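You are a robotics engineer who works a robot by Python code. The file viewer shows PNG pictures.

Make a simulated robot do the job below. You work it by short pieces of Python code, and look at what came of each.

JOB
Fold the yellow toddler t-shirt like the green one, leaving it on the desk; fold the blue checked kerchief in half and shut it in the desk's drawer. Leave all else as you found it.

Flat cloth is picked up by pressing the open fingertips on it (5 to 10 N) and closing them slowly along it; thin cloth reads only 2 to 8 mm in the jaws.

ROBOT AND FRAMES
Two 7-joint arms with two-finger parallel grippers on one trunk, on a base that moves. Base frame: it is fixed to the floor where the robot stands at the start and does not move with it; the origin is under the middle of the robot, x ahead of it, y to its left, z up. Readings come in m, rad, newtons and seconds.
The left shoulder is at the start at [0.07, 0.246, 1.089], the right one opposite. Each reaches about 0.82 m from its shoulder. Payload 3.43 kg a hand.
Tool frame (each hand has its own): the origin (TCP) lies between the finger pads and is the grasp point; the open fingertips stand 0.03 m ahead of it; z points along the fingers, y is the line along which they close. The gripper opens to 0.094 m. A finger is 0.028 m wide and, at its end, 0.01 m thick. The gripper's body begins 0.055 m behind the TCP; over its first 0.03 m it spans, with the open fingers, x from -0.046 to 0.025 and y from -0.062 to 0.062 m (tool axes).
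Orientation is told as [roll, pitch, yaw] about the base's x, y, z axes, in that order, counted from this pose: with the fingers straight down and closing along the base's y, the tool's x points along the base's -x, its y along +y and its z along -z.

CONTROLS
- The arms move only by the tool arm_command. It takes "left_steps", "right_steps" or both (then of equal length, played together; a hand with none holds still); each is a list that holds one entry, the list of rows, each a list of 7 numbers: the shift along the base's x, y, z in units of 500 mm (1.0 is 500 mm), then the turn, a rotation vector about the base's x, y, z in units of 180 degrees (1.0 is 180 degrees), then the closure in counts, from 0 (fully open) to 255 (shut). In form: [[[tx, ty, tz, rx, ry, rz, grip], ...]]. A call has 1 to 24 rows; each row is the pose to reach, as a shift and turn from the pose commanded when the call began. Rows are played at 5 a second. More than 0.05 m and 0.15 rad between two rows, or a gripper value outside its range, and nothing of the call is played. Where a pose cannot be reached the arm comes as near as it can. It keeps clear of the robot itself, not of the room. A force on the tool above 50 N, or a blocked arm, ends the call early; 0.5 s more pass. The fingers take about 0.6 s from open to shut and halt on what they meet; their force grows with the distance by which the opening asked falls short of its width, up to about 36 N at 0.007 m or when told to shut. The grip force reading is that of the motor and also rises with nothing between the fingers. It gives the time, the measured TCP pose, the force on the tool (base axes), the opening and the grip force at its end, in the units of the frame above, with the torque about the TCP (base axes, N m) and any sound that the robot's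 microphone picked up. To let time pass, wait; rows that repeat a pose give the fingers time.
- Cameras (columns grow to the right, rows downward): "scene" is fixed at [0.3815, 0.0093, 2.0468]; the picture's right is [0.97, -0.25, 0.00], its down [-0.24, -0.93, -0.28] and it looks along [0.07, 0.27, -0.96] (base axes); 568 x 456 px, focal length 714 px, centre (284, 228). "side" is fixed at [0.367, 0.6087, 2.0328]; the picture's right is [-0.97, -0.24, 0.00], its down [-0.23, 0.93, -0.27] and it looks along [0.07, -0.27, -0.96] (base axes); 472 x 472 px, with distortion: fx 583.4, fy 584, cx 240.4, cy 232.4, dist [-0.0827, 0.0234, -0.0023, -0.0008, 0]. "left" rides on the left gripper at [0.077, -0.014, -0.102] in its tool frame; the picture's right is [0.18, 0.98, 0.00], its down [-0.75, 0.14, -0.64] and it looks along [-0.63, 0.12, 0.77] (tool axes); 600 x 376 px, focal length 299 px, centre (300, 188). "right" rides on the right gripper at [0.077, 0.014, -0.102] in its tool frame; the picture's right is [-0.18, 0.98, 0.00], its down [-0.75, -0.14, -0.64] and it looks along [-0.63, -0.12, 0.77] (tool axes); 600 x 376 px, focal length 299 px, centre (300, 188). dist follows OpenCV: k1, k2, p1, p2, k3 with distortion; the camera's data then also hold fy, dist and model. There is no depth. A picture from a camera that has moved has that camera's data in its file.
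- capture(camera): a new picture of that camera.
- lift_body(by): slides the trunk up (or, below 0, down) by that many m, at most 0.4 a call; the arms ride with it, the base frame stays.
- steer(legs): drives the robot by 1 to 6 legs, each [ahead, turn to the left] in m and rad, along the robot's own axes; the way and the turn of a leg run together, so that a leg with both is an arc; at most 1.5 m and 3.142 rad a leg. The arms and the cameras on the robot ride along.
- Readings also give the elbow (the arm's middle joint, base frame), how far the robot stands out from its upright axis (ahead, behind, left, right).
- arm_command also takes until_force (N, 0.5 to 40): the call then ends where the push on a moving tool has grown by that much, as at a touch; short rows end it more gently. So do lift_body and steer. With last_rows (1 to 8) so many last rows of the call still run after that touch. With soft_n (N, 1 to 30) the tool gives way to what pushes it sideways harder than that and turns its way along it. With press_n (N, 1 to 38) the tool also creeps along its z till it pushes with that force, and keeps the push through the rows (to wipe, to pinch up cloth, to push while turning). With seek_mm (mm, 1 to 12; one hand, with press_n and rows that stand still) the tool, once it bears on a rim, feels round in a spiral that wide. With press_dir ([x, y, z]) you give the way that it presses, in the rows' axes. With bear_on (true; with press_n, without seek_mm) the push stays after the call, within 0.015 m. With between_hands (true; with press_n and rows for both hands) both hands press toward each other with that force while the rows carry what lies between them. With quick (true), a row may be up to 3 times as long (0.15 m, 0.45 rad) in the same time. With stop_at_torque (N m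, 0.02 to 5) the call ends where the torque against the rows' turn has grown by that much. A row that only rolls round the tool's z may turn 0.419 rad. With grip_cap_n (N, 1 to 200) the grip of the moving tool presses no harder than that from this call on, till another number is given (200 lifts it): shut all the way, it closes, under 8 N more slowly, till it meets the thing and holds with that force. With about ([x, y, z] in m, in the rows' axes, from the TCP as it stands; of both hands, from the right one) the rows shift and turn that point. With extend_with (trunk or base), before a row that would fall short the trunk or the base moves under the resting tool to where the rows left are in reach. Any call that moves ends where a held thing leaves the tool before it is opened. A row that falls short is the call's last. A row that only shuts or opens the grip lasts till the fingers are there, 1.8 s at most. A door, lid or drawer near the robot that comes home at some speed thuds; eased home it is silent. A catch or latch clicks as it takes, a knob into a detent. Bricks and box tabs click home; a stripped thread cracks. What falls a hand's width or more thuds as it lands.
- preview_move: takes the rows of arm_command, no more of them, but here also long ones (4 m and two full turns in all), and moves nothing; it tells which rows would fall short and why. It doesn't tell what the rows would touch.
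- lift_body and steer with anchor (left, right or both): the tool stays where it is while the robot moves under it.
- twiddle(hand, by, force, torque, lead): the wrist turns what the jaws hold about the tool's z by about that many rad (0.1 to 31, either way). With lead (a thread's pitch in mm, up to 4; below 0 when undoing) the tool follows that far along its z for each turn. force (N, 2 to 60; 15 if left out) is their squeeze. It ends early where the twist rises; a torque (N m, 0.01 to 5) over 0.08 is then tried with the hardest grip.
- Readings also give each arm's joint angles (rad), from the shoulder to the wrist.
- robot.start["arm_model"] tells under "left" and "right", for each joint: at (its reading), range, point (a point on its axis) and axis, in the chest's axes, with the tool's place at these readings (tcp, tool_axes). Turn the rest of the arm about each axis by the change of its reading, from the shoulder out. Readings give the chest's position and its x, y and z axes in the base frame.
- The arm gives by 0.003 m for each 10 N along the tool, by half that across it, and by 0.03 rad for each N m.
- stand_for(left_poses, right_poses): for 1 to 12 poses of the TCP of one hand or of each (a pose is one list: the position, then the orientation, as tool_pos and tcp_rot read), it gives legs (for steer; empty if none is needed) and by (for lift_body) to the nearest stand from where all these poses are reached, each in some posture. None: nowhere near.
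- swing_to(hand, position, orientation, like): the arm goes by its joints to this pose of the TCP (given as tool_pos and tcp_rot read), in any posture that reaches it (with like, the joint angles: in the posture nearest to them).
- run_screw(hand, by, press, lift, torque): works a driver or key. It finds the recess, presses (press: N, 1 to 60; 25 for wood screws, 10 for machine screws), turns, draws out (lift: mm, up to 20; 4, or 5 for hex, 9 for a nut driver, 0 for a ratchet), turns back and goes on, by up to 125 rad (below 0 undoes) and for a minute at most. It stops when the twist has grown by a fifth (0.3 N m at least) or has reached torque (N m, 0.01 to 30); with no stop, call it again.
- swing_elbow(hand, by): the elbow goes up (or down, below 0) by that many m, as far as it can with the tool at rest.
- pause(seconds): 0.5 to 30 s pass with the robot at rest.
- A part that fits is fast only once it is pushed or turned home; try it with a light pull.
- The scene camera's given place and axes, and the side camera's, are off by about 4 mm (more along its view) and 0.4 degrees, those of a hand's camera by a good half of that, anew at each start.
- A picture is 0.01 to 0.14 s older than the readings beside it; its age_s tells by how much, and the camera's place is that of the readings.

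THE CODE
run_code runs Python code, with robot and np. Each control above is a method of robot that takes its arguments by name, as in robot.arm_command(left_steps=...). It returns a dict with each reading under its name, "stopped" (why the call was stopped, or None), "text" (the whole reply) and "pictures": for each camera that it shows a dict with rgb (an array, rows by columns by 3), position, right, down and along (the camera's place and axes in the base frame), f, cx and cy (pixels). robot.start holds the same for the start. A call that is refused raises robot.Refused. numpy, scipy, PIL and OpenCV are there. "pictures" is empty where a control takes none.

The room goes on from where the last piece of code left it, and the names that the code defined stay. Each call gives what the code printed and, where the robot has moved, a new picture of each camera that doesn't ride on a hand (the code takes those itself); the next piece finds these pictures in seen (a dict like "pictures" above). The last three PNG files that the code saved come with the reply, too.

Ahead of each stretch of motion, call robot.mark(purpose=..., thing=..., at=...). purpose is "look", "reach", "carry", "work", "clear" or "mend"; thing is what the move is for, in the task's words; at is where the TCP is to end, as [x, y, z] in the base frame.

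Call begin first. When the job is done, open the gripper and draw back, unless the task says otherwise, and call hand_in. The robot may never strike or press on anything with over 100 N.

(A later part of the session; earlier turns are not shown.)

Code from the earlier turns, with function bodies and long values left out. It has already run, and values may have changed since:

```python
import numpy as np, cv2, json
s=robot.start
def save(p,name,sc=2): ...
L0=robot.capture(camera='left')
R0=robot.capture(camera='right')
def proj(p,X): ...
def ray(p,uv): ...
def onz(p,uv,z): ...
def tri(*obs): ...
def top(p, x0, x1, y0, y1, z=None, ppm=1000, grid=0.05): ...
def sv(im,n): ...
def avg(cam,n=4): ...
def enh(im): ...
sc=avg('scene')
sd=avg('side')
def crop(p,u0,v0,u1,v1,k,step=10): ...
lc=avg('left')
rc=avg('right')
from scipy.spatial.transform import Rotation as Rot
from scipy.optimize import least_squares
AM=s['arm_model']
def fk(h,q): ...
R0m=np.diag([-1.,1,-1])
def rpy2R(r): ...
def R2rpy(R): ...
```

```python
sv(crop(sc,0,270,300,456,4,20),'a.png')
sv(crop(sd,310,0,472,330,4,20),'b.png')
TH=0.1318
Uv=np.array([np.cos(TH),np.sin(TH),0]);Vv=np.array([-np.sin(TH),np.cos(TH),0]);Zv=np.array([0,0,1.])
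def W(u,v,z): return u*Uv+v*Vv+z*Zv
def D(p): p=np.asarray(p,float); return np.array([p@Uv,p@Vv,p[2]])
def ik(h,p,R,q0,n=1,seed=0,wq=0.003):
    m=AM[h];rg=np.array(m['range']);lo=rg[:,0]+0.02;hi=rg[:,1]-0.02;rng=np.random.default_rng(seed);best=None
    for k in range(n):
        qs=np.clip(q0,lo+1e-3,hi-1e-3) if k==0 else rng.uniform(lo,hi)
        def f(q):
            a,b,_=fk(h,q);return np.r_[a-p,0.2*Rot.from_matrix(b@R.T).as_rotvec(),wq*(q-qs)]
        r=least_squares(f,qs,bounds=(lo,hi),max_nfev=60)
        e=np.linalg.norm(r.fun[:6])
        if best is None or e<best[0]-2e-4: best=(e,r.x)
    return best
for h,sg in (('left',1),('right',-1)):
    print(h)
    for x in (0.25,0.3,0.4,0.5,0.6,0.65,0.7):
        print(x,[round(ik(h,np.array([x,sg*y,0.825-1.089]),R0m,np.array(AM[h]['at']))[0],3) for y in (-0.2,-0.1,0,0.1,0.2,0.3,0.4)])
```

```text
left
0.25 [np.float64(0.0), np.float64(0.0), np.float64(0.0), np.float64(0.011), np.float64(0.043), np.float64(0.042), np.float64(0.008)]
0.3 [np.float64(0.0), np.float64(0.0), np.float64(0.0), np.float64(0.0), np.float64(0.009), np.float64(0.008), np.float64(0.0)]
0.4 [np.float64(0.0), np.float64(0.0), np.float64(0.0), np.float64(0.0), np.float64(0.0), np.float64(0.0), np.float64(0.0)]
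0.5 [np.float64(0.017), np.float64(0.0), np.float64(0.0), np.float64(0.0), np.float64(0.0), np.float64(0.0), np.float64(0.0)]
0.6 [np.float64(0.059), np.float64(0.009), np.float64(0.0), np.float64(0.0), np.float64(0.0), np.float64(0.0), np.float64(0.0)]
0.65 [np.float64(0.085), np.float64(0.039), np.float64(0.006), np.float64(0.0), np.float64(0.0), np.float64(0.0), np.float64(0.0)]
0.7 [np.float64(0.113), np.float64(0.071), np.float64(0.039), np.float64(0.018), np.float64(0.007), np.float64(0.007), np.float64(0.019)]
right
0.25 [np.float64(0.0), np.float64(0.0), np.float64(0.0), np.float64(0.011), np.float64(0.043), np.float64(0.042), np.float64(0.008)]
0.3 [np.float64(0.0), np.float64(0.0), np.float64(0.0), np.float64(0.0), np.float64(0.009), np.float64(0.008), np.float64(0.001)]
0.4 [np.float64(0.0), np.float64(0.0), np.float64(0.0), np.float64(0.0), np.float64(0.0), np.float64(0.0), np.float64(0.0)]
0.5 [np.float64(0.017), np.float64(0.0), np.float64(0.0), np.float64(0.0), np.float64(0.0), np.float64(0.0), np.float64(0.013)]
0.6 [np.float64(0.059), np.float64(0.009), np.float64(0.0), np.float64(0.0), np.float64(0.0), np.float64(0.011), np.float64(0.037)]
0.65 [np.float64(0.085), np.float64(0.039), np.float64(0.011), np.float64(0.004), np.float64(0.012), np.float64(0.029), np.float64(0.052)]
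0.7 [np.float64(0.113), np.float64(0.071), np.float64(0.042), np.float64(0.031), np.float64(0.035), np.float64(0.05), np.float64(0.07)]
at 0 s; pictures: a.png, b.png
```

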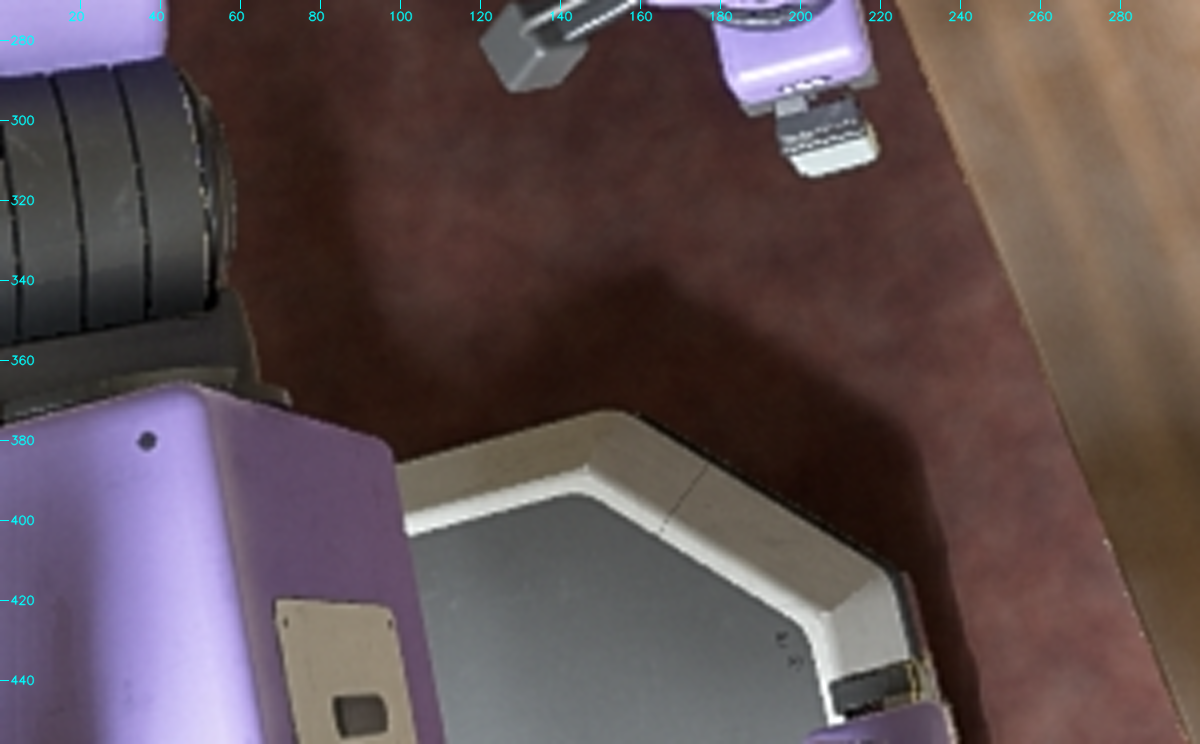

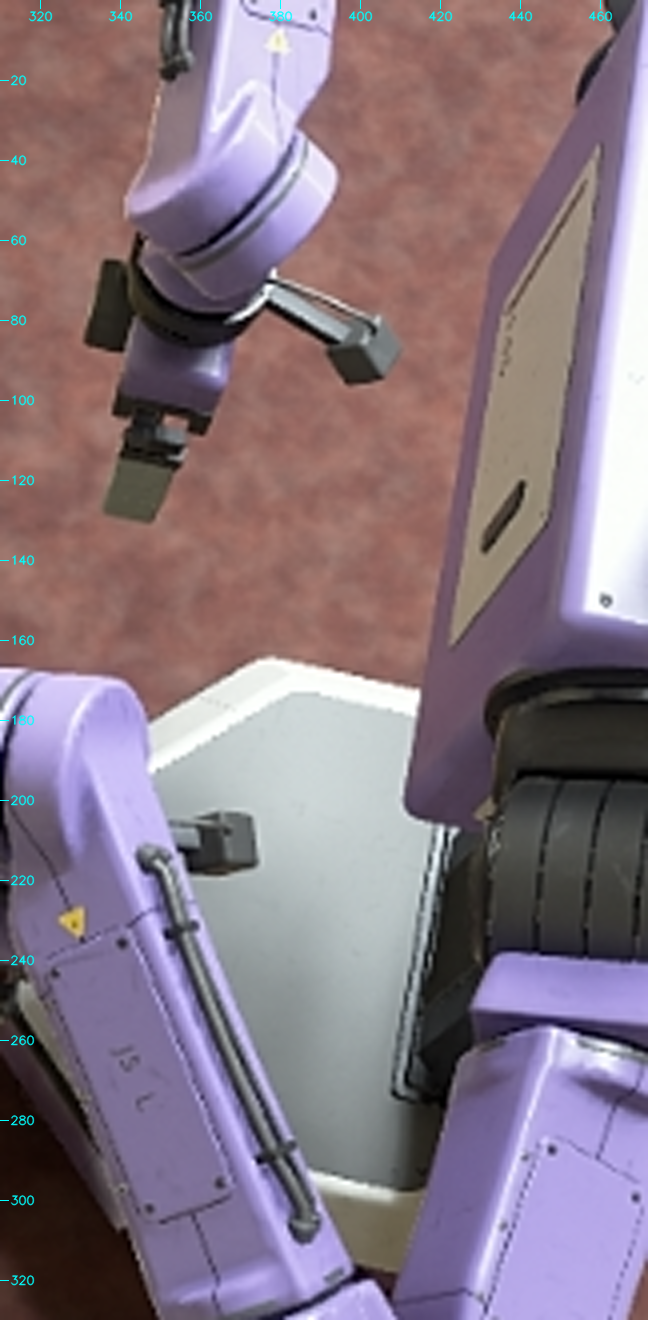

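```python
print('chest bottom corner',tri((sc,(96,380)),(sd,(412,203))))
print('chest top corner',tri((sc,(46,368)),(sd,(453,158))))
for z in (0.15,0.25,0.3): print(z,onz(sc,(153,373),z).round(3),onz(sc,(225,413),z).round(3),onz(sd,(378,165),z).round(3))
from scipy.interpolate import PchipInterpolator
ST={'last':s}
def upd(r,show=True):
    if 'left_tool_pos' in r: ST['last']=r
    if show: rep(r)
    return r
def rep(r=None):
    r=r or ST['last']
    print('t',r.get('time'),'stopped:',r.get('stopped'))
    for h in ('left','right'):
        R=rpy2R(r[h+'_tcp_rot']); e=Rot.from_matrix(Rot.from_euler('z',-TH).as_matrix()@R@R0m.T).as_euler('xyz',degrees=True)
        print(' ',h,'uvz',D(r[h+'_tool_pos']).round(4),'rpy',e.round(1),'F',r[h+'_ft_force'],'w',r[h+'_gripper_width'],r[h+'_finger_force'],'q',r[h+'_joint angles'],'elb',D(r[h+'_elbow']).round(2))
    extra=[l for l in r['text'].split('\n') if not any(l.startswith(k) for k in ('time','left_','right_','trunk tr','stands','chest ax'))]
    print('  ',' | '.join(extra))
def pose(h):
    r=ST['last']; return np.array(r[h+'_tool_pos']),rpy2R(r[h+'_tcp_rot'])
def ori(yaw=0,tilt=0,tdir=0):
    # fingers down, turned by yaw (deg, desk frame), then leaned so the fingers point toward azimuth tdir by tilt
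    a=TH+np.radians(tdir); ax=np.array([np.sin(a),-np.cos(a),0])
    return Rot.from_rotvec(ax*np.radians(tilt)).as_matrix()@Rot.from_euler('z',TH+np.radians(yaw)).as_matrix()@R0m
def cnt(w): return float(np.clip(255*(1-w/0.094),0,255))
GR={'left':0.,'right':0.}
def plan(wps,step=0.04,rstep=0.12,ease=True,nmin=2):
    # wps: {hand:[(uvz,R,width or None),...]} the same number of waypoints for each hand -> absolute samples
    hs=list(wps); K=len(wps[hs[0]]); data={}
    for h in hs:
        p0,R0=pose(h); P=[p0];Q=[np.zeros(3)];G=[GR[h]]
        for w in wps[h]:
            P.append(W(*w[0]) if w[0] is not None else P[-1])
            if len(w)>1 and w[1] is not None:
                rv=Rot.from_matrix(w[1]@R0.T).as_rotvec(); n=np.linalg.norm(rv)
                if n>1e-6:
                    alt=rv-2*np.pi*rv/n
                    if np.linalg.norm(alt-Q[-1])<np.linalg.norm(rv-Q[-1]): rv=alt
                Q.append(rv)
            else: Q.append(Q[-1])
            G.append(cnt(w[2]) if len(w)>2 and w[2] is not None else G[-1])
        data[h]=(np.array(P),np.array(Q),np.array(G),R0)
    seg=np.max([np.maximum(np.linalg.norm(np.diff(d[0],axis=0),axis=1)/step,np.linalg.norm(np.diff(d[1],axis=0),axis=1)/rstep) for d in data.values()],0)
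    T=np.r_[0,np.cumsum(np.maximum(seg,0.3))]
    n=max(nmin,int(np.ceil(T[-1]*(1.15 if ease else 1))))
    while True:
        x=np.arange(1,n+1)/n
        t=T[-1]*((x-0.35*np.sin(2*np.pi*x)/(2*np.pi)) if ease else x)
        out={};ok=True
        for h,(P,Q,G,R0) in data.items():
            p=PchipInterpolator(T,P)(t);q=PchipInterpolator(T,Q)(t);g=np.interp(t,T,G)
            Rs=Rot.from_rotvec(q).as_matrix()@R0
            dp=np.linalg.norm(np.diff(np.vstack([P[0],p]),axis=0),axis=1).max()
            dq=np.linalg.norm(np.diff(np.vstack([np.zeros(3),q]),axis=0),axis=1).max()
            if dp>min(0.048,step*1.3) or dq>0.143: ok=False
            out[h]=[(p[i],Rs[i],g[i]) for i in range(n)]
        if ok: return out
        n+=1
def rows(h,smp,base=None):
    p0,R0=base or pose(h)
    return [[*map(float,(p-p0)/0.5),*map(float,Rot.from_matrix(R@R0.T).as_rotvec()/np.pi),float(round(g))] for p,R,g in smp]
def prev(pl):
    n=len(next(iter(pl.values()))); idx=np.unique(np.linspace(0,n-1,min(n,24)).round().astype(int))
    r=robot.preview_move(**{h+'_steps':[rows(h,[sm[i] for i in idx])] for h,sm in pl.items()}); print(n,'rows; preview:',r['text']); return r
def play(pl,show=True,**kw):
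    n=len(next(iter(pl.values()))); k=int(np.ceil(n/24)); b=np.linspace(0,n,k+1).round().astype(int)
    for i in range(k):
        a={h+'_steps':[rows(h,sm[b[i]:b[i+1]],None if i==0 else sm[b[i]-1][:2])] for h,sm in pl.items()}
        r=robot.arm_command(**a,**kw); upd(r,False)
        for h,sm in pl.items(): GR[h]=sm[b[i+1]-1][2]
        if r['stopped']: break
    if show: rep(r)
    return r
def mark(purpose,thing,uvz): robot.mark(purpose=purpose,thing=thing,at=[float(x) for x in W(*uvz)])
def topd(p,u0,u1,v0,v1,z=None,ppm=1000,grid=0.05,e=False):
    q=dict(p)
    for k in ('position','right','down','along'): q[k]=D(p[k])
    if e: q['rgb']=enh(np.ascontiguousarray(p['rgb']))
    return top(q,u0,u1,v0,v1,z,ppm,grid)
rep()
sv(topd(sd,0.3,1.02,-0.35,0.75,ppm=1300),'a.png')
```

```text
chest bottom corner (array([0.1196, 0.1582, 0.9201]), [array([-0.,  0.]), array([-0. ,  0.1])])
chest top corner (array([0.1163, 0.1576, 1.1511]), [array([ 0.1, -0. ]), array([0.1, 0.1])])
0.15 [0.088 0.24  0.15 ] [0.247 0.094 0.15 ] [ 0.087 -0.263  0.15 ]
0.25 [0.103 0.228 0.25 ] [0.254 0.09  0.25 ] [ 0.102 -0.217  0.25 ]
0.3 [0.111 0.222 0.3  ] [0.257 0.088 0.3  ] [ 0.109 -0.194  0.3  ]
t 0.0 stopped: None
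  left uvz [0.3548 0.2326 0.9743] rpy [ 0.1 -0.1 -7.6] F [0.0, 0.0, 0.0] w 0.094 0.0 q [2.669, 1.491, 0.756, 2.475, -0.6, -2.08, 1.672] elb [0.18 0.51 1.12]
  right uvz [ 0.2859 -0.067   0.9368] rpy [ 0.   0.  -7.6] F [0.0, 0.0, 0.0] w 0.094 0.1 q [2.189, 0.443, 1.237, 2.295, 1.578, 1.41, -1.866] elb [ 0.25 -0.38  1.24]
   robot x, y, heading: [0.0009, 0.0024, -0.002] | chest position: [0.0001, 0.0001, 1.0892]
at 0 s; pictures: a.png
```

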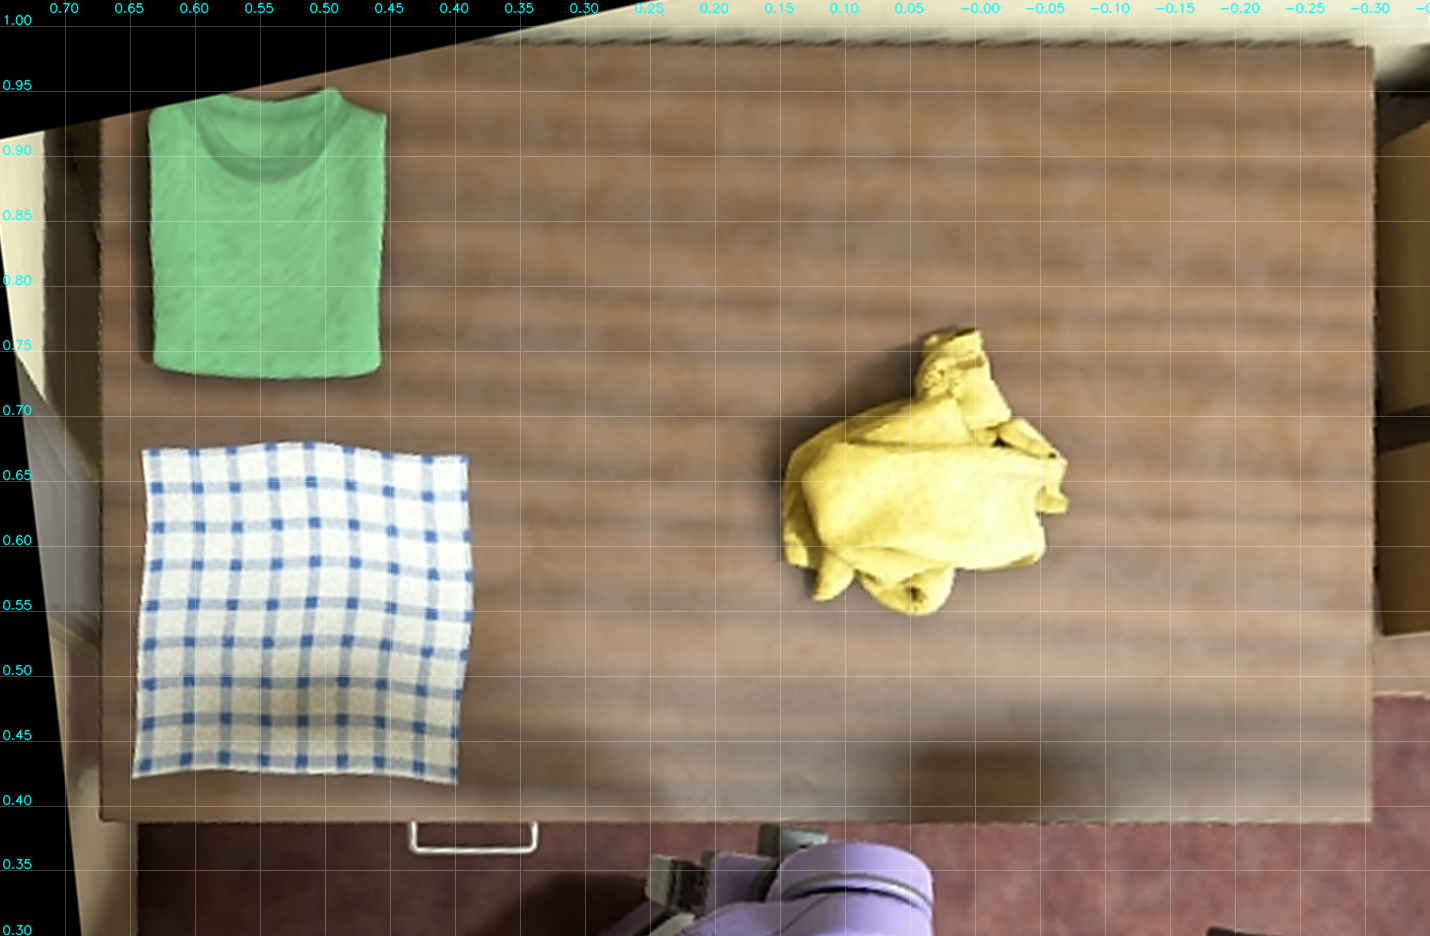

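```python
mark('reach','yellow toddler t-shirt',(0.44,-0.04,0.937))
r=upd(robot.steer(legs=[[0.15,0.134]]))
lc=avg('left',2);rc=avg('right',2)
sv(np.vstack([cv2.resize(enh(c['rgb'])[::-1,::-1],None,fx=2,fy=2,interpolation=cv2.INTER_CUBIC) for c in (lc,rc)]),'a.png')
```

```text
t 2.0 stopped: None
  left uvz [0.4709 0.2667 0.9747] rpy [ 0.1 -0.2  0.1] F [-0.5, 0.4, 0.0] w 0.094 0.0 q [2.669, 1.491, 0.756, 2.475, -0.6, -2.079, 1.672] elb [0.26 0.52 1.12]
  right uvz [ 0.4421 -0.039   0.937 ] rpy [0.  0.  0.1] F [0.1, 0.2, 0.0] w 0.094 0.0 q [2.189, 0.443, 1.237, 2.295, 1.578, 1.41, -1.866] elb [ 0.45 -0.36  1.24]
   robot x, y, heading: [0.1509, 0.0101, 0.135] | chest position: [0.1499, 0.0095, 1.0892]
at 2 s; pictures: scene, side, a.png
```

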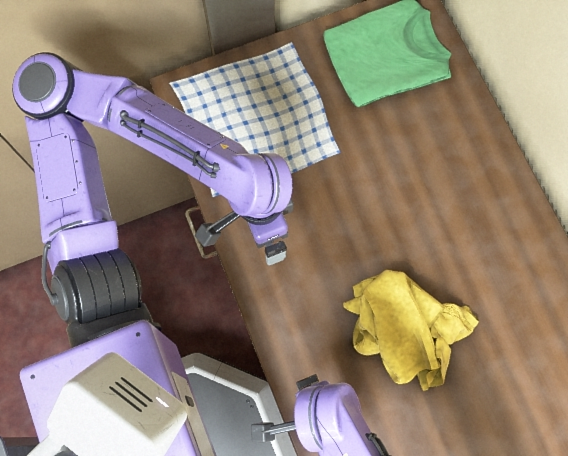

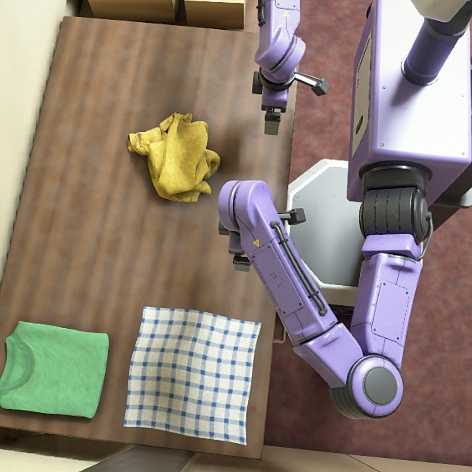

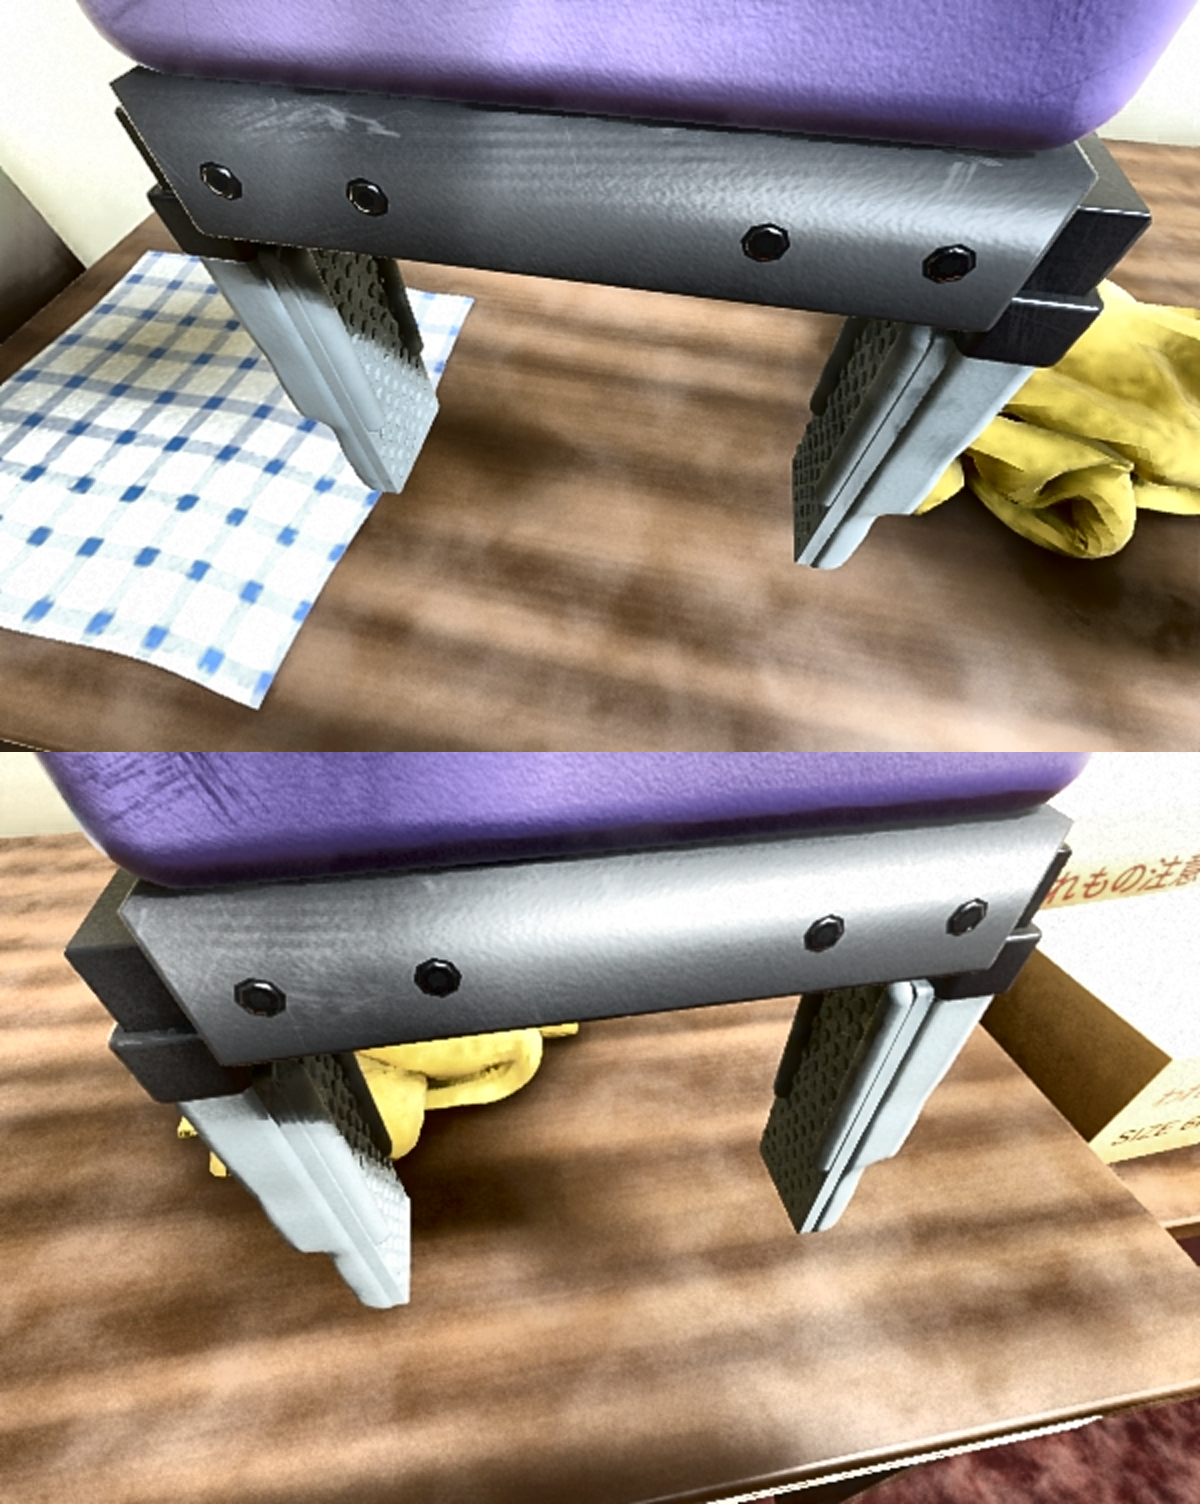

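```python
sc=avg('scene',6);sd=avg('side',6)
def gain(im,g=1.0):
    x=im.astype(float); m=(x[...,0]>x[...,2]*1.6)&(x[...,1]>x[...,0]*0.75)
    y=x[...,1]; lo,hi=np.percentile(y[m],[1,99.8]) if m.sum()>50 else (0,255)
    o=np.clip((y-lo*0.8)/(hi-lo*0.8),0,1)*255
    return np.clip(x*(o/np.maximum(y,1))[...,None]*0.9,0,255).astype(np.uint8)
sv(np.hstack([gain(topd(c,0.52,0.8,-0.1,0.18,z=0.82,ppm=2700)) for c in (sc,sd)]),'y.png')
```

```text
at 2 s; pictures: y.png
```

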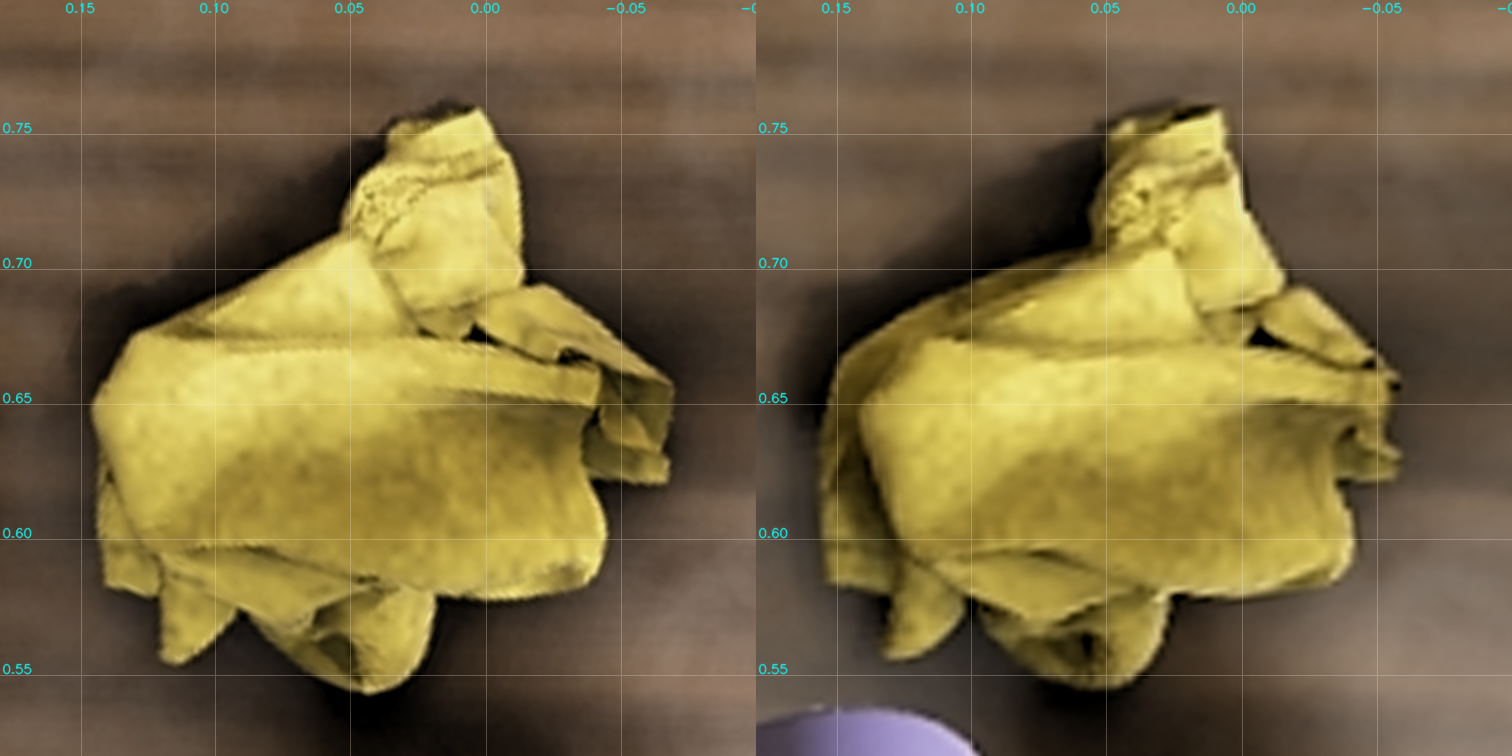

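```python
def chest():
    r=ST['last']; return np.array(r['chest position']),np.array(r['chest axes']).T
def ikw(h,uvz,R,q0=None,n=1):
    c,A=chest(); q0=np.array(ST['last'][h+'_joint angles']) if q0 is None else q0
    return ik(h,A.T@(W(*uvz)-c),A.T@R,q0,n)
def track(h,pl,q0=None,every=2):
    c,A=chest(); q=np.array(ST['last'][h+'_joint angles']) if q0 is None else q0; em=0
    for p,R,g in pl[::every]+[pl[-1]]:
        e,q=ik(h,A.T@(p-c),A.T@R,q); em=max(em,e)
    return round(float(em),4),q.round(2),D(c+A@fk(h,q)[2][3]).round(2)
for yaw in (-90,-45,0,45,70,90):
    pl=plan({'right':[((0.657,-0.035,0.86),ori(yaw))]}); print(yaw,track('right',pl['right'])); prev(pl)
for yaw in (-90,-45,0,45,90):
    pl=plan({'left':[((0.657,0.15,0.86),ori(yaw))]}); print(yaw,track('left',pl['left'])); prev(pl)
```

```text
-90 (0.0, array([ 1.9 ,  0.25,  1.05,  1.53,  1.54,  1.39, -0.85]), array([ 0.5 , -0.3 ,  1.17]))
16 rows; preview: every row is in reach
-45 (0.0, array([ 1.91,  0.25,  1.05,  1.53,  1.55,  1.39, -1.63]), array([ 0.5 , -0.3 ,  1.17]))
8 rows; preview: every row is in reach
0 (0.0, array([ 1.91,  0.25,  1.04,  1.53,  1.55,  1.38, -2.42]), array([ 0.5 , -0.3 ,  1.17]))
7 rows; preview: every row is in reach
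45 (0.0246, array([ 2.  ,  0.24,  0.96,  1.65,  1.57,  1.22, -2.98]), array([ 0.49, -0.3 ,  1.19]))
8 rows; preview: right hand would fall short: row 7, 8 (row 7: joint 7 at its end (1 is at the shoulder); short by 0.011 m and 0.035 rad; another posture of the arm reaches the last pose; with extend_with the robot looks for a place from which the rows are in reach)
70 (0.0672, array([ 2.19,  0.14,  0.76,  1.84,  1.57,  0.86, -2.98]), array([ 0.47, -0.28,  1.24]))
12 rows; preview: right hand would fall short: row 8, 9, 10, 11, 12 (row 8: joint 7 at its end (1 is at the shoulder); short by 0.012 m and 0.07 rad; another posture of the arm reaches the last pose; with extend_with the robot looks for a place from which the rows are in reach)
90 (0.0903, array([ 2.37, -0.04,  0.56,  1.95,  1.57,  0.45, -2.98]), array([ 0.44, -0.23,  1.28]))
16 rows; preview: right hand would fall short: row 9, 10, 11, 12, 13, 14, 15, 16 (row 9: joint 7 at its end (1 is at the shoulder); short by 0.008 m and 0.052 rad; another posture of the arm reaches the last pose; with extend_with the robot looks for a place from which the rows are in reach)
-90 (0.0, array([ 1.84,  0.7 ,  1.13,  1.75, -0.96, -1.52, -0.15]), array([0.45, 0.4 , 1.14]))
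16 rows; preview: every row is in reach
-45 (0.0, array([ 1.9 ,  0.67,  1.06,  1.75, -0.94, -1.47,  0.61]), array([0.45, 0.4 , 1.15]))
8 rows; preview: every row is in reach
0 (0.0, array([ 1.97,  0.64,  0.97,  1.75, -0.9 , -1.4 ,  1.36]), array([0.45, 0.39, 1.17]))
8 rows; preview: every row is in reach
45 (0.0, array([ 2.04,  0.59,  0.87,  1.75, -0.86, -1.32,  2.09]), array([0.45, 0.38, 1.19]))
8 rows; preview: every row is in reach
90 (0.0, array([ 2.13,  0.53,  0.76,  1.75, -0.79, -1.22,  2.8 ]), array([0.45, 0.36, 1.21]))
16 rows; preview: every row is in reach
at 2 s; pictures: scene, side
```

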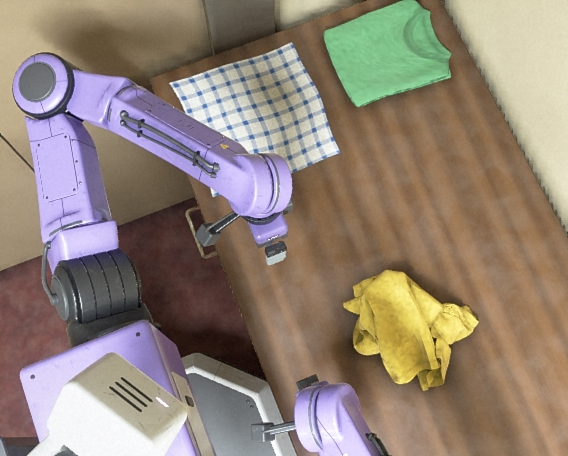

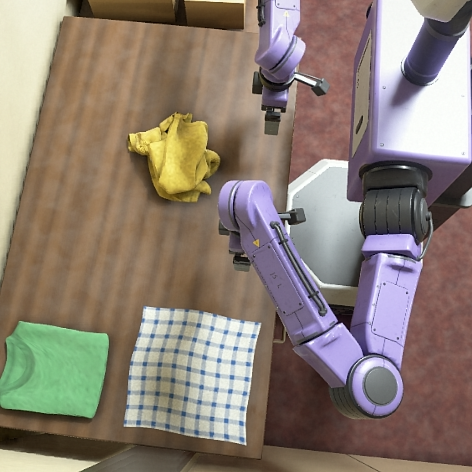

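```python
mark('reach','yellow toddler t-shirt',(0.60,-0.02,0.965))
pl=plan({'right':[((0.60,-0.02,0.965),ori(0))]}); play(pl)
rc=avg('right',3)
def hand(c,k=2.5,g=True):
    im=c['rgb'][::-1,::-1]
    im=cv2.resize(np.ascontiguousarray(im),None,fx=k,fy=k,interpolation=cv2.INTER_CUBIC)
    return gain(im) if g else im
sv(hand(rc),'a.png')
```

```text
t 3.5 stopped: None
  left uvz [0.4718 0.2671 0.9742] rpy [ 0.1 -0.1  0.1] F [0.0, 0.0, 0.3] w 0.094 0.1 q [2.669, 1.491, 0.756, 2.475, -0.6, -2.079, 1.672] elb [0.26 0.52 1.12]
  right uvz [ 0.6009 -0.02    0.9645] rpy [0.  0.2 0.1] F [-0.6, 0.1, 0.1] w 0.094 0.1 q [2.126, 0.312, 1.162, 1.723, 1.621, 1.555, -2.37] elb [ 0.47 -0.32  1.23]
   right joints allow a turn about the tool's z of: [5.411, -0.524] | robot x, y, heading: [0.1509, 0.0101, 0.135] | chest position: [0.1508, 0.01, 1.0892]
at 3 s; pictures: scene, side, a.png
```

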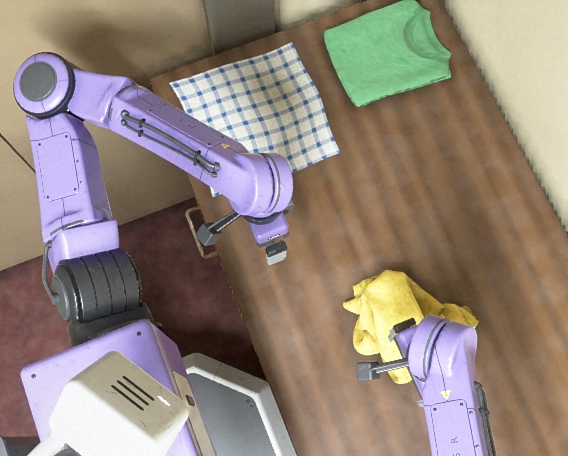

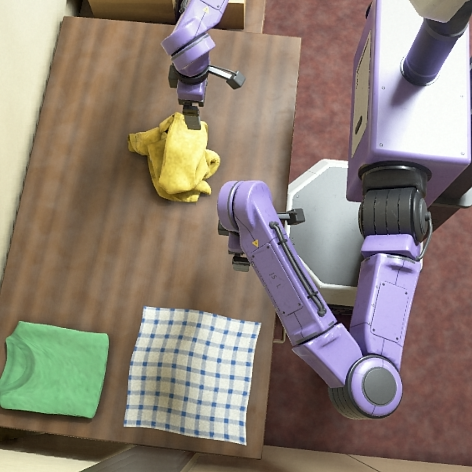

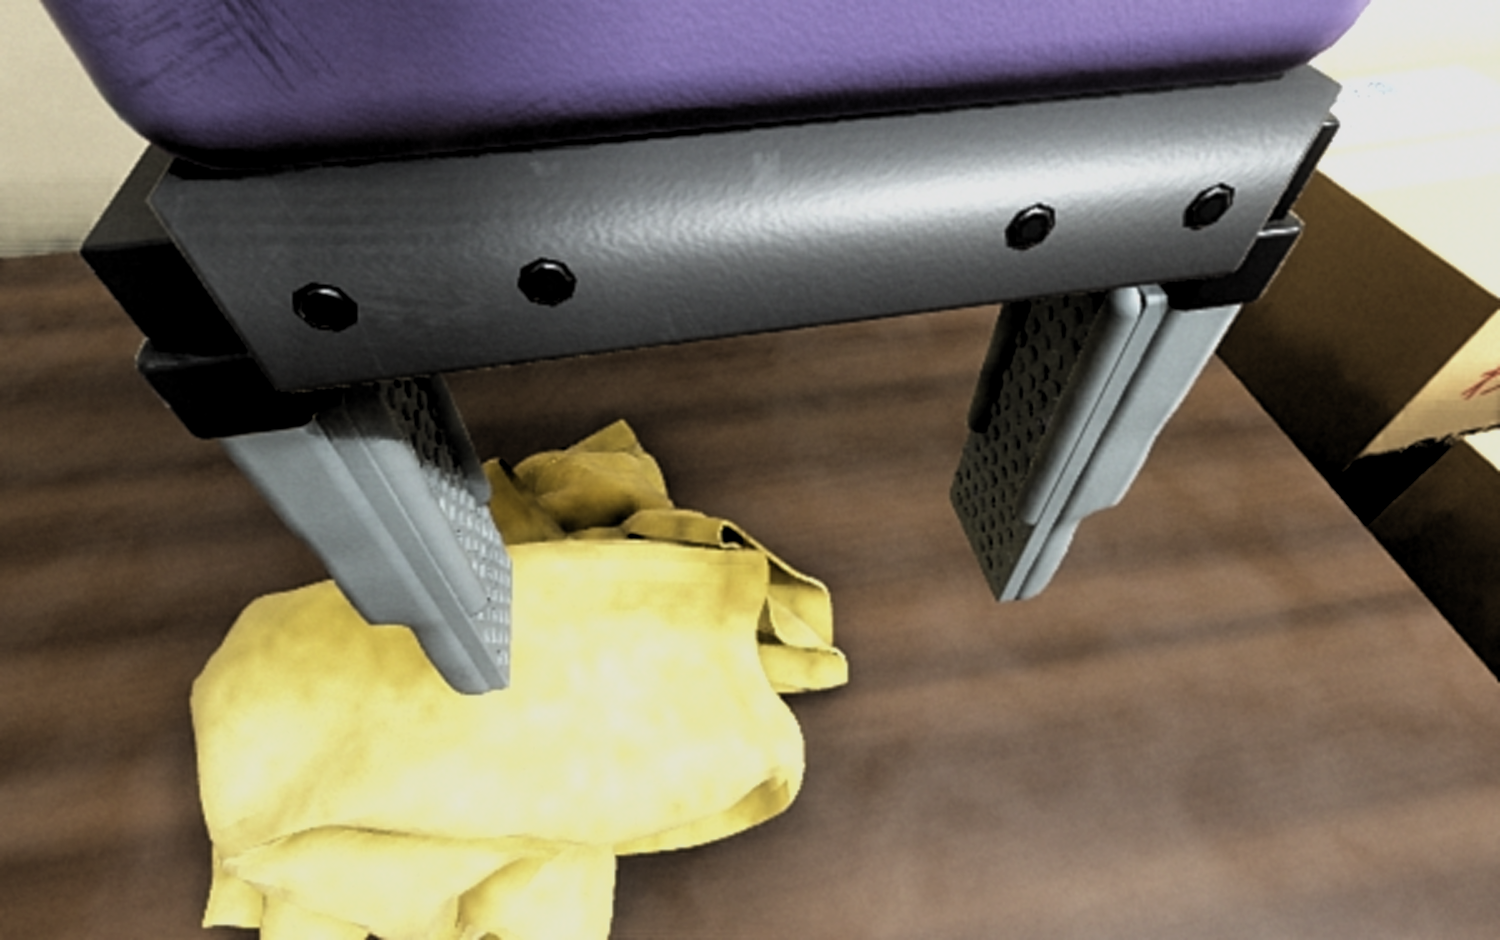

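```python
def hpx(x,y,k=2.5): return (600-x/k,376-y/k)
def tpx(c,u,v,z): return proj(c,W(u,v,z))
def dtri(*o):
    X,e=tri(*o); return D(X).round(4),[x.tolist() for x in e]
print('corner',dtri((rc,hpx(766,553)),(sc,tpx(sc,0.662,-0.042,0.82)),(sd,tpx(sd,0.662,-0.05,0.82))))
print('corner',dtri((rc,hpx(766,553)),(sc,tpx(sc,0.662,-0.042,0.82))))
print('low piece',dtri((rc,hpx(846,684)),(sc,tpx(sc,0.621,-0.067,0.82)),(sd,tpx(sd,0.622,-0.057,0.82))))
print('low piece2',dtri((rc,hpx(828,590)),(sc,tpx(sc,0.658,-0.069,0.82)),(sd,tpx(sd,0.657,-0.058,0.82))))
print('top sleeve',dtri((rc,hpx(623,420)),(sc,tpx(sc,0.759,0.002,0.82)),(sd,tpx(sd,0.759,0.008,0.82))))
print('left bottom',dtri((rc,hpx(203,925)),(sc,tpx(sc,0.583,0.14,0.82)),(sd,tpx(sd,0.585,0.153,0.82))))
print('left top',dtri((rc,hpx(192,692)),(sc,tpx(sc,0.648,0.145,0.82)),(sd,tpx(sd,0.649,0.141,0.82))))
print('hem left',dtri((rc,hpx(250,603)),(sc,tpx(sc,0.675,0.129,0.82)),(sd,tpx(sd,0.673,0.118,0.82))))
im=rc['rgb'][::-1,::-1][150:376,60:360]
b=cv2.resize(np.ascontiguousarray(im),None,fx=5,fy=5,interpolation=cv2.INTER_CUBIC)
sv(enh(b),'a.png')
```

```text
corner (array([ 0.6578, -0.0383,  0.8512]), [[-1.6, -5.1], [0.6, -2.8], [-0.4, -1.6]])
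corner (array([ 0.6527, -0.0389,  0.8654]), [[-4.0, -0.7], [-0.2, -2.0]])
low piece (array([ 0.6255, -0.064 ,  0.8084]), [[-3.7, -4.0], [0.3, -2.4], [-0.7, -0.5]])
low piece2 (array([ 0.6613, -0.0651,  0.8125]), [[-2.5, -4.6], [-0.2, -2.6], [-1.1, -1.4]])
top sleeve (array([0.7595, 0.0058, 0.8225]), [[-1.5, -2.2], [-0.4, -2.4], [-0.3, -1.3]])
left bottom (array([0.588 , 0.1459, 0.806 ]), [[-2.2, -5.8], [0.5, -2.5], [-0.5, -1.1]])
left top (array([0.646 , 0.1454, 0.8426]), [[-1.4, -5.2], [0.6, -2.6], [-0.2, -1.5]])
hem left (array([0.6679, 0.1274, 0.8553]), [[-1.1, -4.1], [-0.1, -2.1], [-0.5, -1.5]])
at 3 s; pictures: a.png
```

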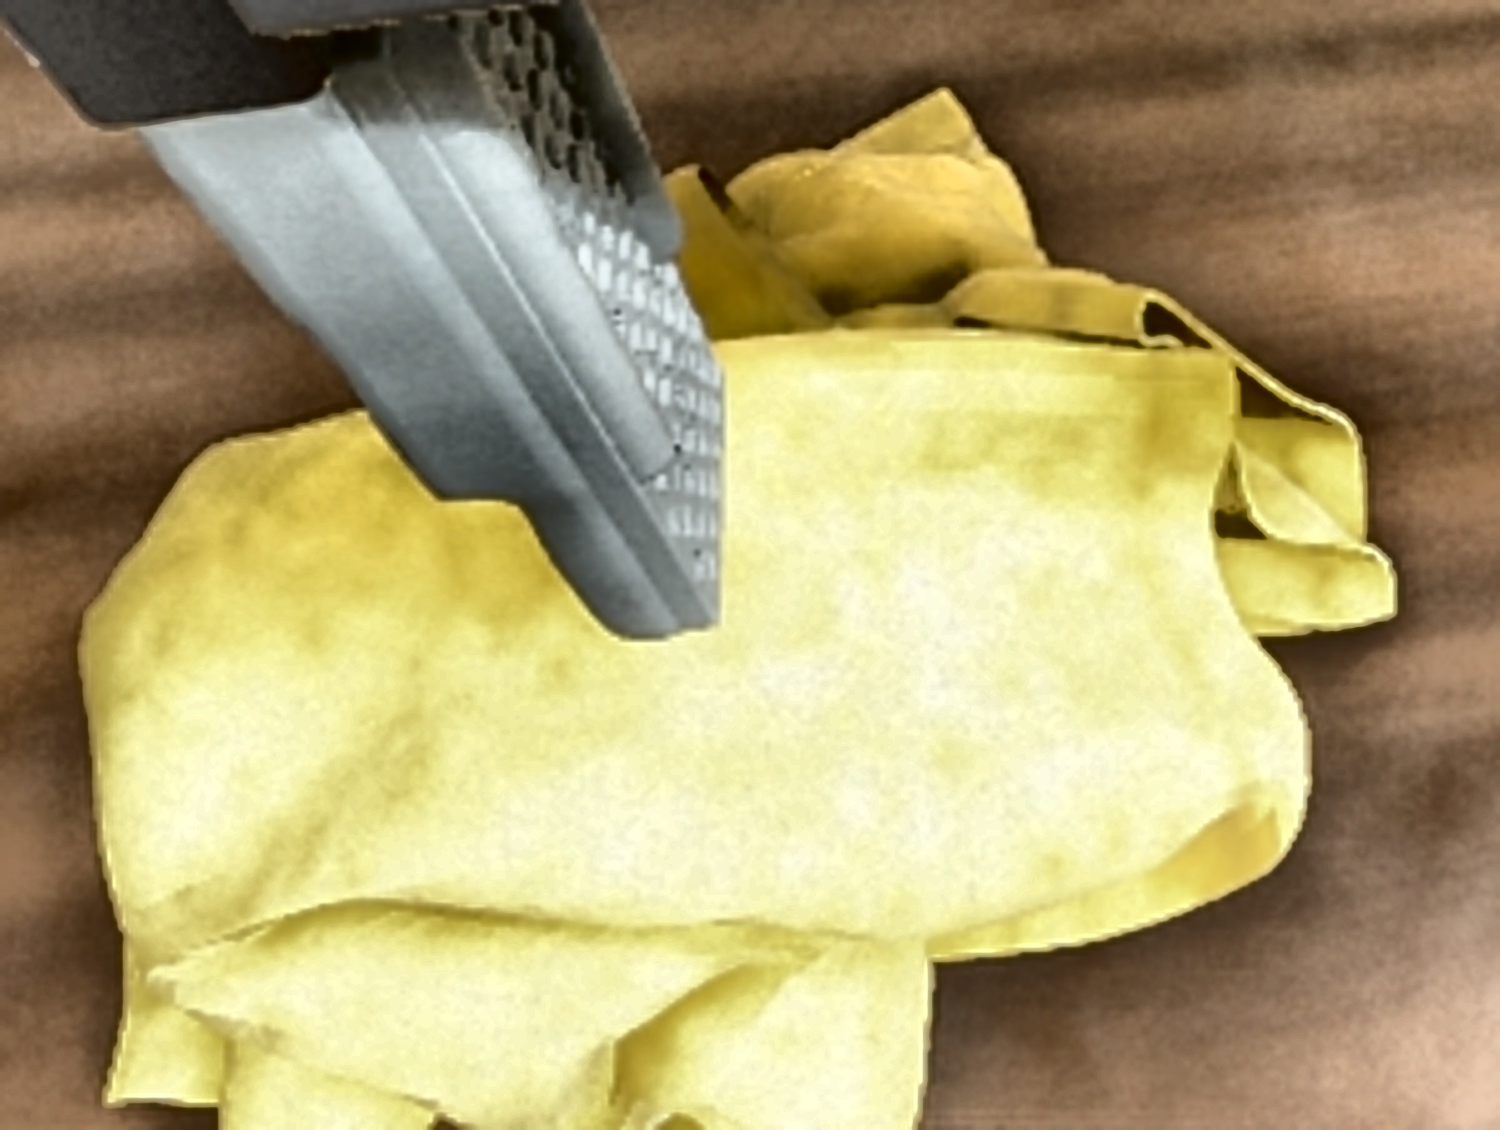

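```python
mark('reach','yellow toddler t-shirt',(0.649,-0.025,0.905))
pl=plan({'right':[((0.649,-0.025,0.905),ori(-90),0.05)]}); play(pl)
rc2=avg('right',3)
sv(hand(rc2,g=False),'a.png')
```

```text
t 7.3 stopped: None
  left uvz [0.4717 0.267  0.9743] rpy [ 0.1 -0.1  0.1] F [-0.3, 0.1, 0.4] w 0.094 0.1 q [2.669, 1.489, 0.757, 2.475, -0.599, -2.08, 1.672] elb [0.26 0.52 1.12]
  right uvz [ 0.6489 -0.0248  0.9051] rpy [  0.1  -0.4 -90.3] F [-0.4, 0.2, 0.5] w 0.049 0.0 q [2.005, 0.241, 1.07, 1.557, 1.602, 1.456, -0.857] elb [ 0.49 -0.3   1.2 ]
   right joints allow a turn about the tool's z of: [3.84, -2.094] | robot x, y, heading: [0.1509, 0.0101, 0.135] | chest position: [0.1506, 0.0099, 1.0889]
at 7 s; pictures: scene, side, a.png
```

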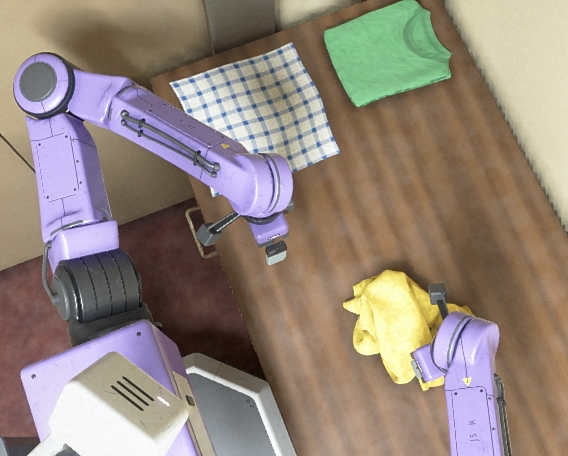

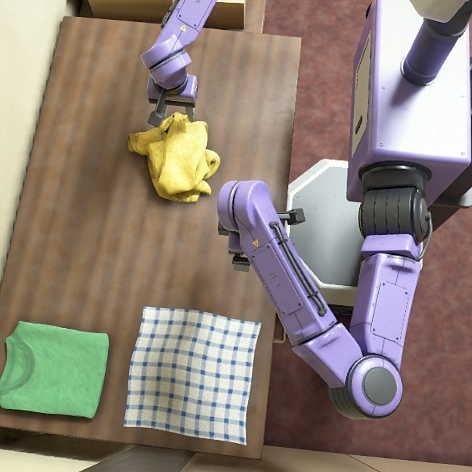

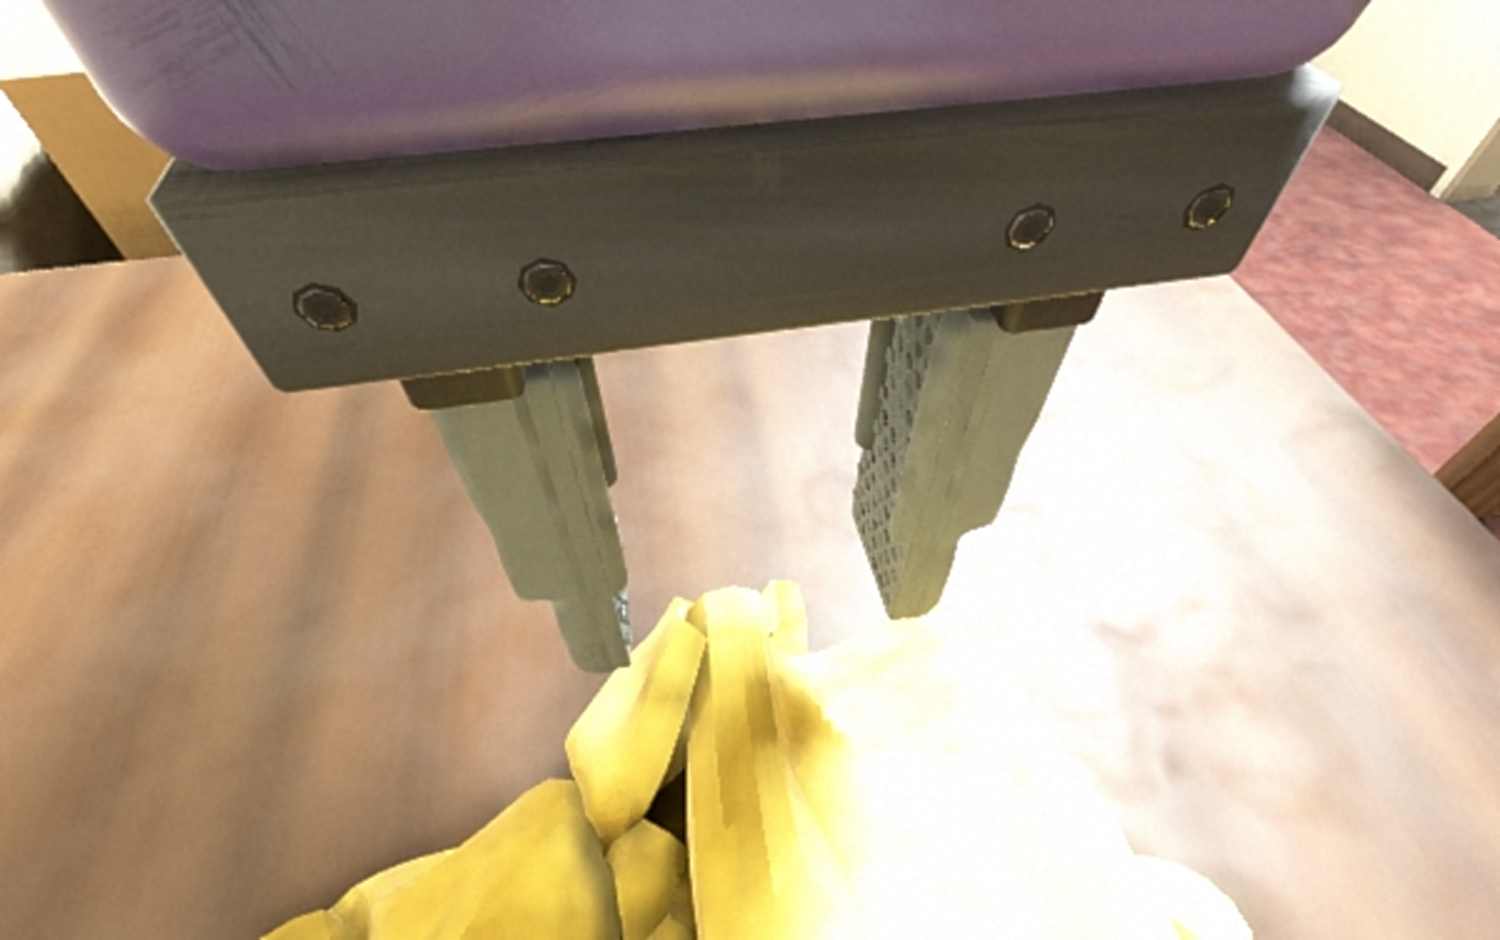

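```python
print('corner',dtri((rc,hpx(766,553)),(rc2,hpx(706,593))))
print('band inner',dtri((rc,hpx(767,590)),(rc2,hpx(760,592))))
print('low piece',dtri((rc,hpx(846,684)),(rc2,hpx(797,583))))
print('low piece2',dtri((rc,hpx(828,590)),(rc2,hpx(677,598))))
print('loop',dtri((rc,hpx(722,522)),(rc2,hpx(700,636))))
```

```text
corner (array([ 0.6569, -0.0363,  0.8606]), [[0.2, -0.2], [0.3, 0.3]])
band inner (array([ 0.6444, -0.0346,  0.859 ]), [[-0.3, 0.3], [-0.4, -0.5]])
low piece (array([ 0.6274, -0.0608,  0.8154]), [[-0.6, 0.6], [-0.7, -0.8]])
low piece2 (array([ 0.6636, -0.0625,  0.8174]), [[0.3, -0.4], [0.4, 0.5]])
loop (array([ 0.661 , -0.0214,  0.8735]), [[2.0, -2.2], [2.8, 3.8]])
at 7 s; pictures: none, as the robot has not moved
```

```python
mark('reach','yellow toddler t-shirt',(0.648,-0.024,0.866))
play(plan({'right':[((0.648,-0.024,0.866),ori(-90))]},step=0.02),show=False)
def grip(ws,n=3,show=True,**kw):
    a={}
    for h,w in ws.items():
        g=np.linspace(GR[h],cnt(w),n+1)[1:]
        a[h+'_steps']=[[[0,0,0,0,0,0,float(round(x))] for x in g]]; GR[h]=cnt(w)
    return upd(robot.arm_command(**a,**kw),show)
grip({'right':0},4)
c1=robot.capture(camera='right')['pictures']['right']
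mark('work','yellow toddler t-shirt',(0.645,-0.02,0.95))
play(plan({'right':[((0.645,-0.02,0.95),None)]},step=0.03))
c2=robot.capture(camera='right')['pictures']['right']
sv(np.vstack([hand(c1,2,False),hand(c2,2,False)]),'a.png')
```

```text
t 11.1 stopped: None
  left uvz [0.4716 0.267  0.9743] rpy [ 0.1 -0.1  0.1] F [-0.2, -0.2, 0.2] w 0.094 0.1 q [2.669, 1.489, 0.757, 2.475, -0.599, -2.08, 1.672] elb [0.26 0.52 1.12]
  right uvz [ 0.6478 -0.0239  0.8664] rpy [ -0.2   0.2 -89.8] F [0.4, 0.3, 0.0] w 0.0051 36.0 q [1.932, 0.232, 1.049, 1.553, 1.573, 1.381, -0.819] elb [ 0.5  -0.3   1.18]
   right joints allow a turn about the tool's z of: [3.84, -2.094] | robot x, y, heading: [0.1509, 0.0101, 0.135] | chest position: [0.1506, 0.0099, 1.0889]
t 12.5 stopped: None
  left uvz [0.4715 0.2671 0.9744] rpy [ 0.1 -0.1  0.1] F [-0.2, -0.1, 0.2] w 0.094 0.1 q [2.669, 1.489, 0.757, 2.475, -0.599, -2.08, 1.672] elb [0.26 0.52 1.12]
  right uvz [ 0.6448 -0.0202  0.9499] rpy [ -0.2   0.1 -89.8] F [-0.2, 0.7, -0.2] w 0.0051 35.9 q [2.073, 0.25, 1.115, 1.55, 1.634, 1.545, -0.913] elb [ 0.48 -0.3   1.22]
   right joints allow a turn about the tool's z of: [3.84, -2.094] | robot x, y, heading: [0.1509, 0.0101, 0.135] | chest position: [0.1505, 0.0099, 1.0889]
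at 13 s; pictures: scene, side, a.png
```

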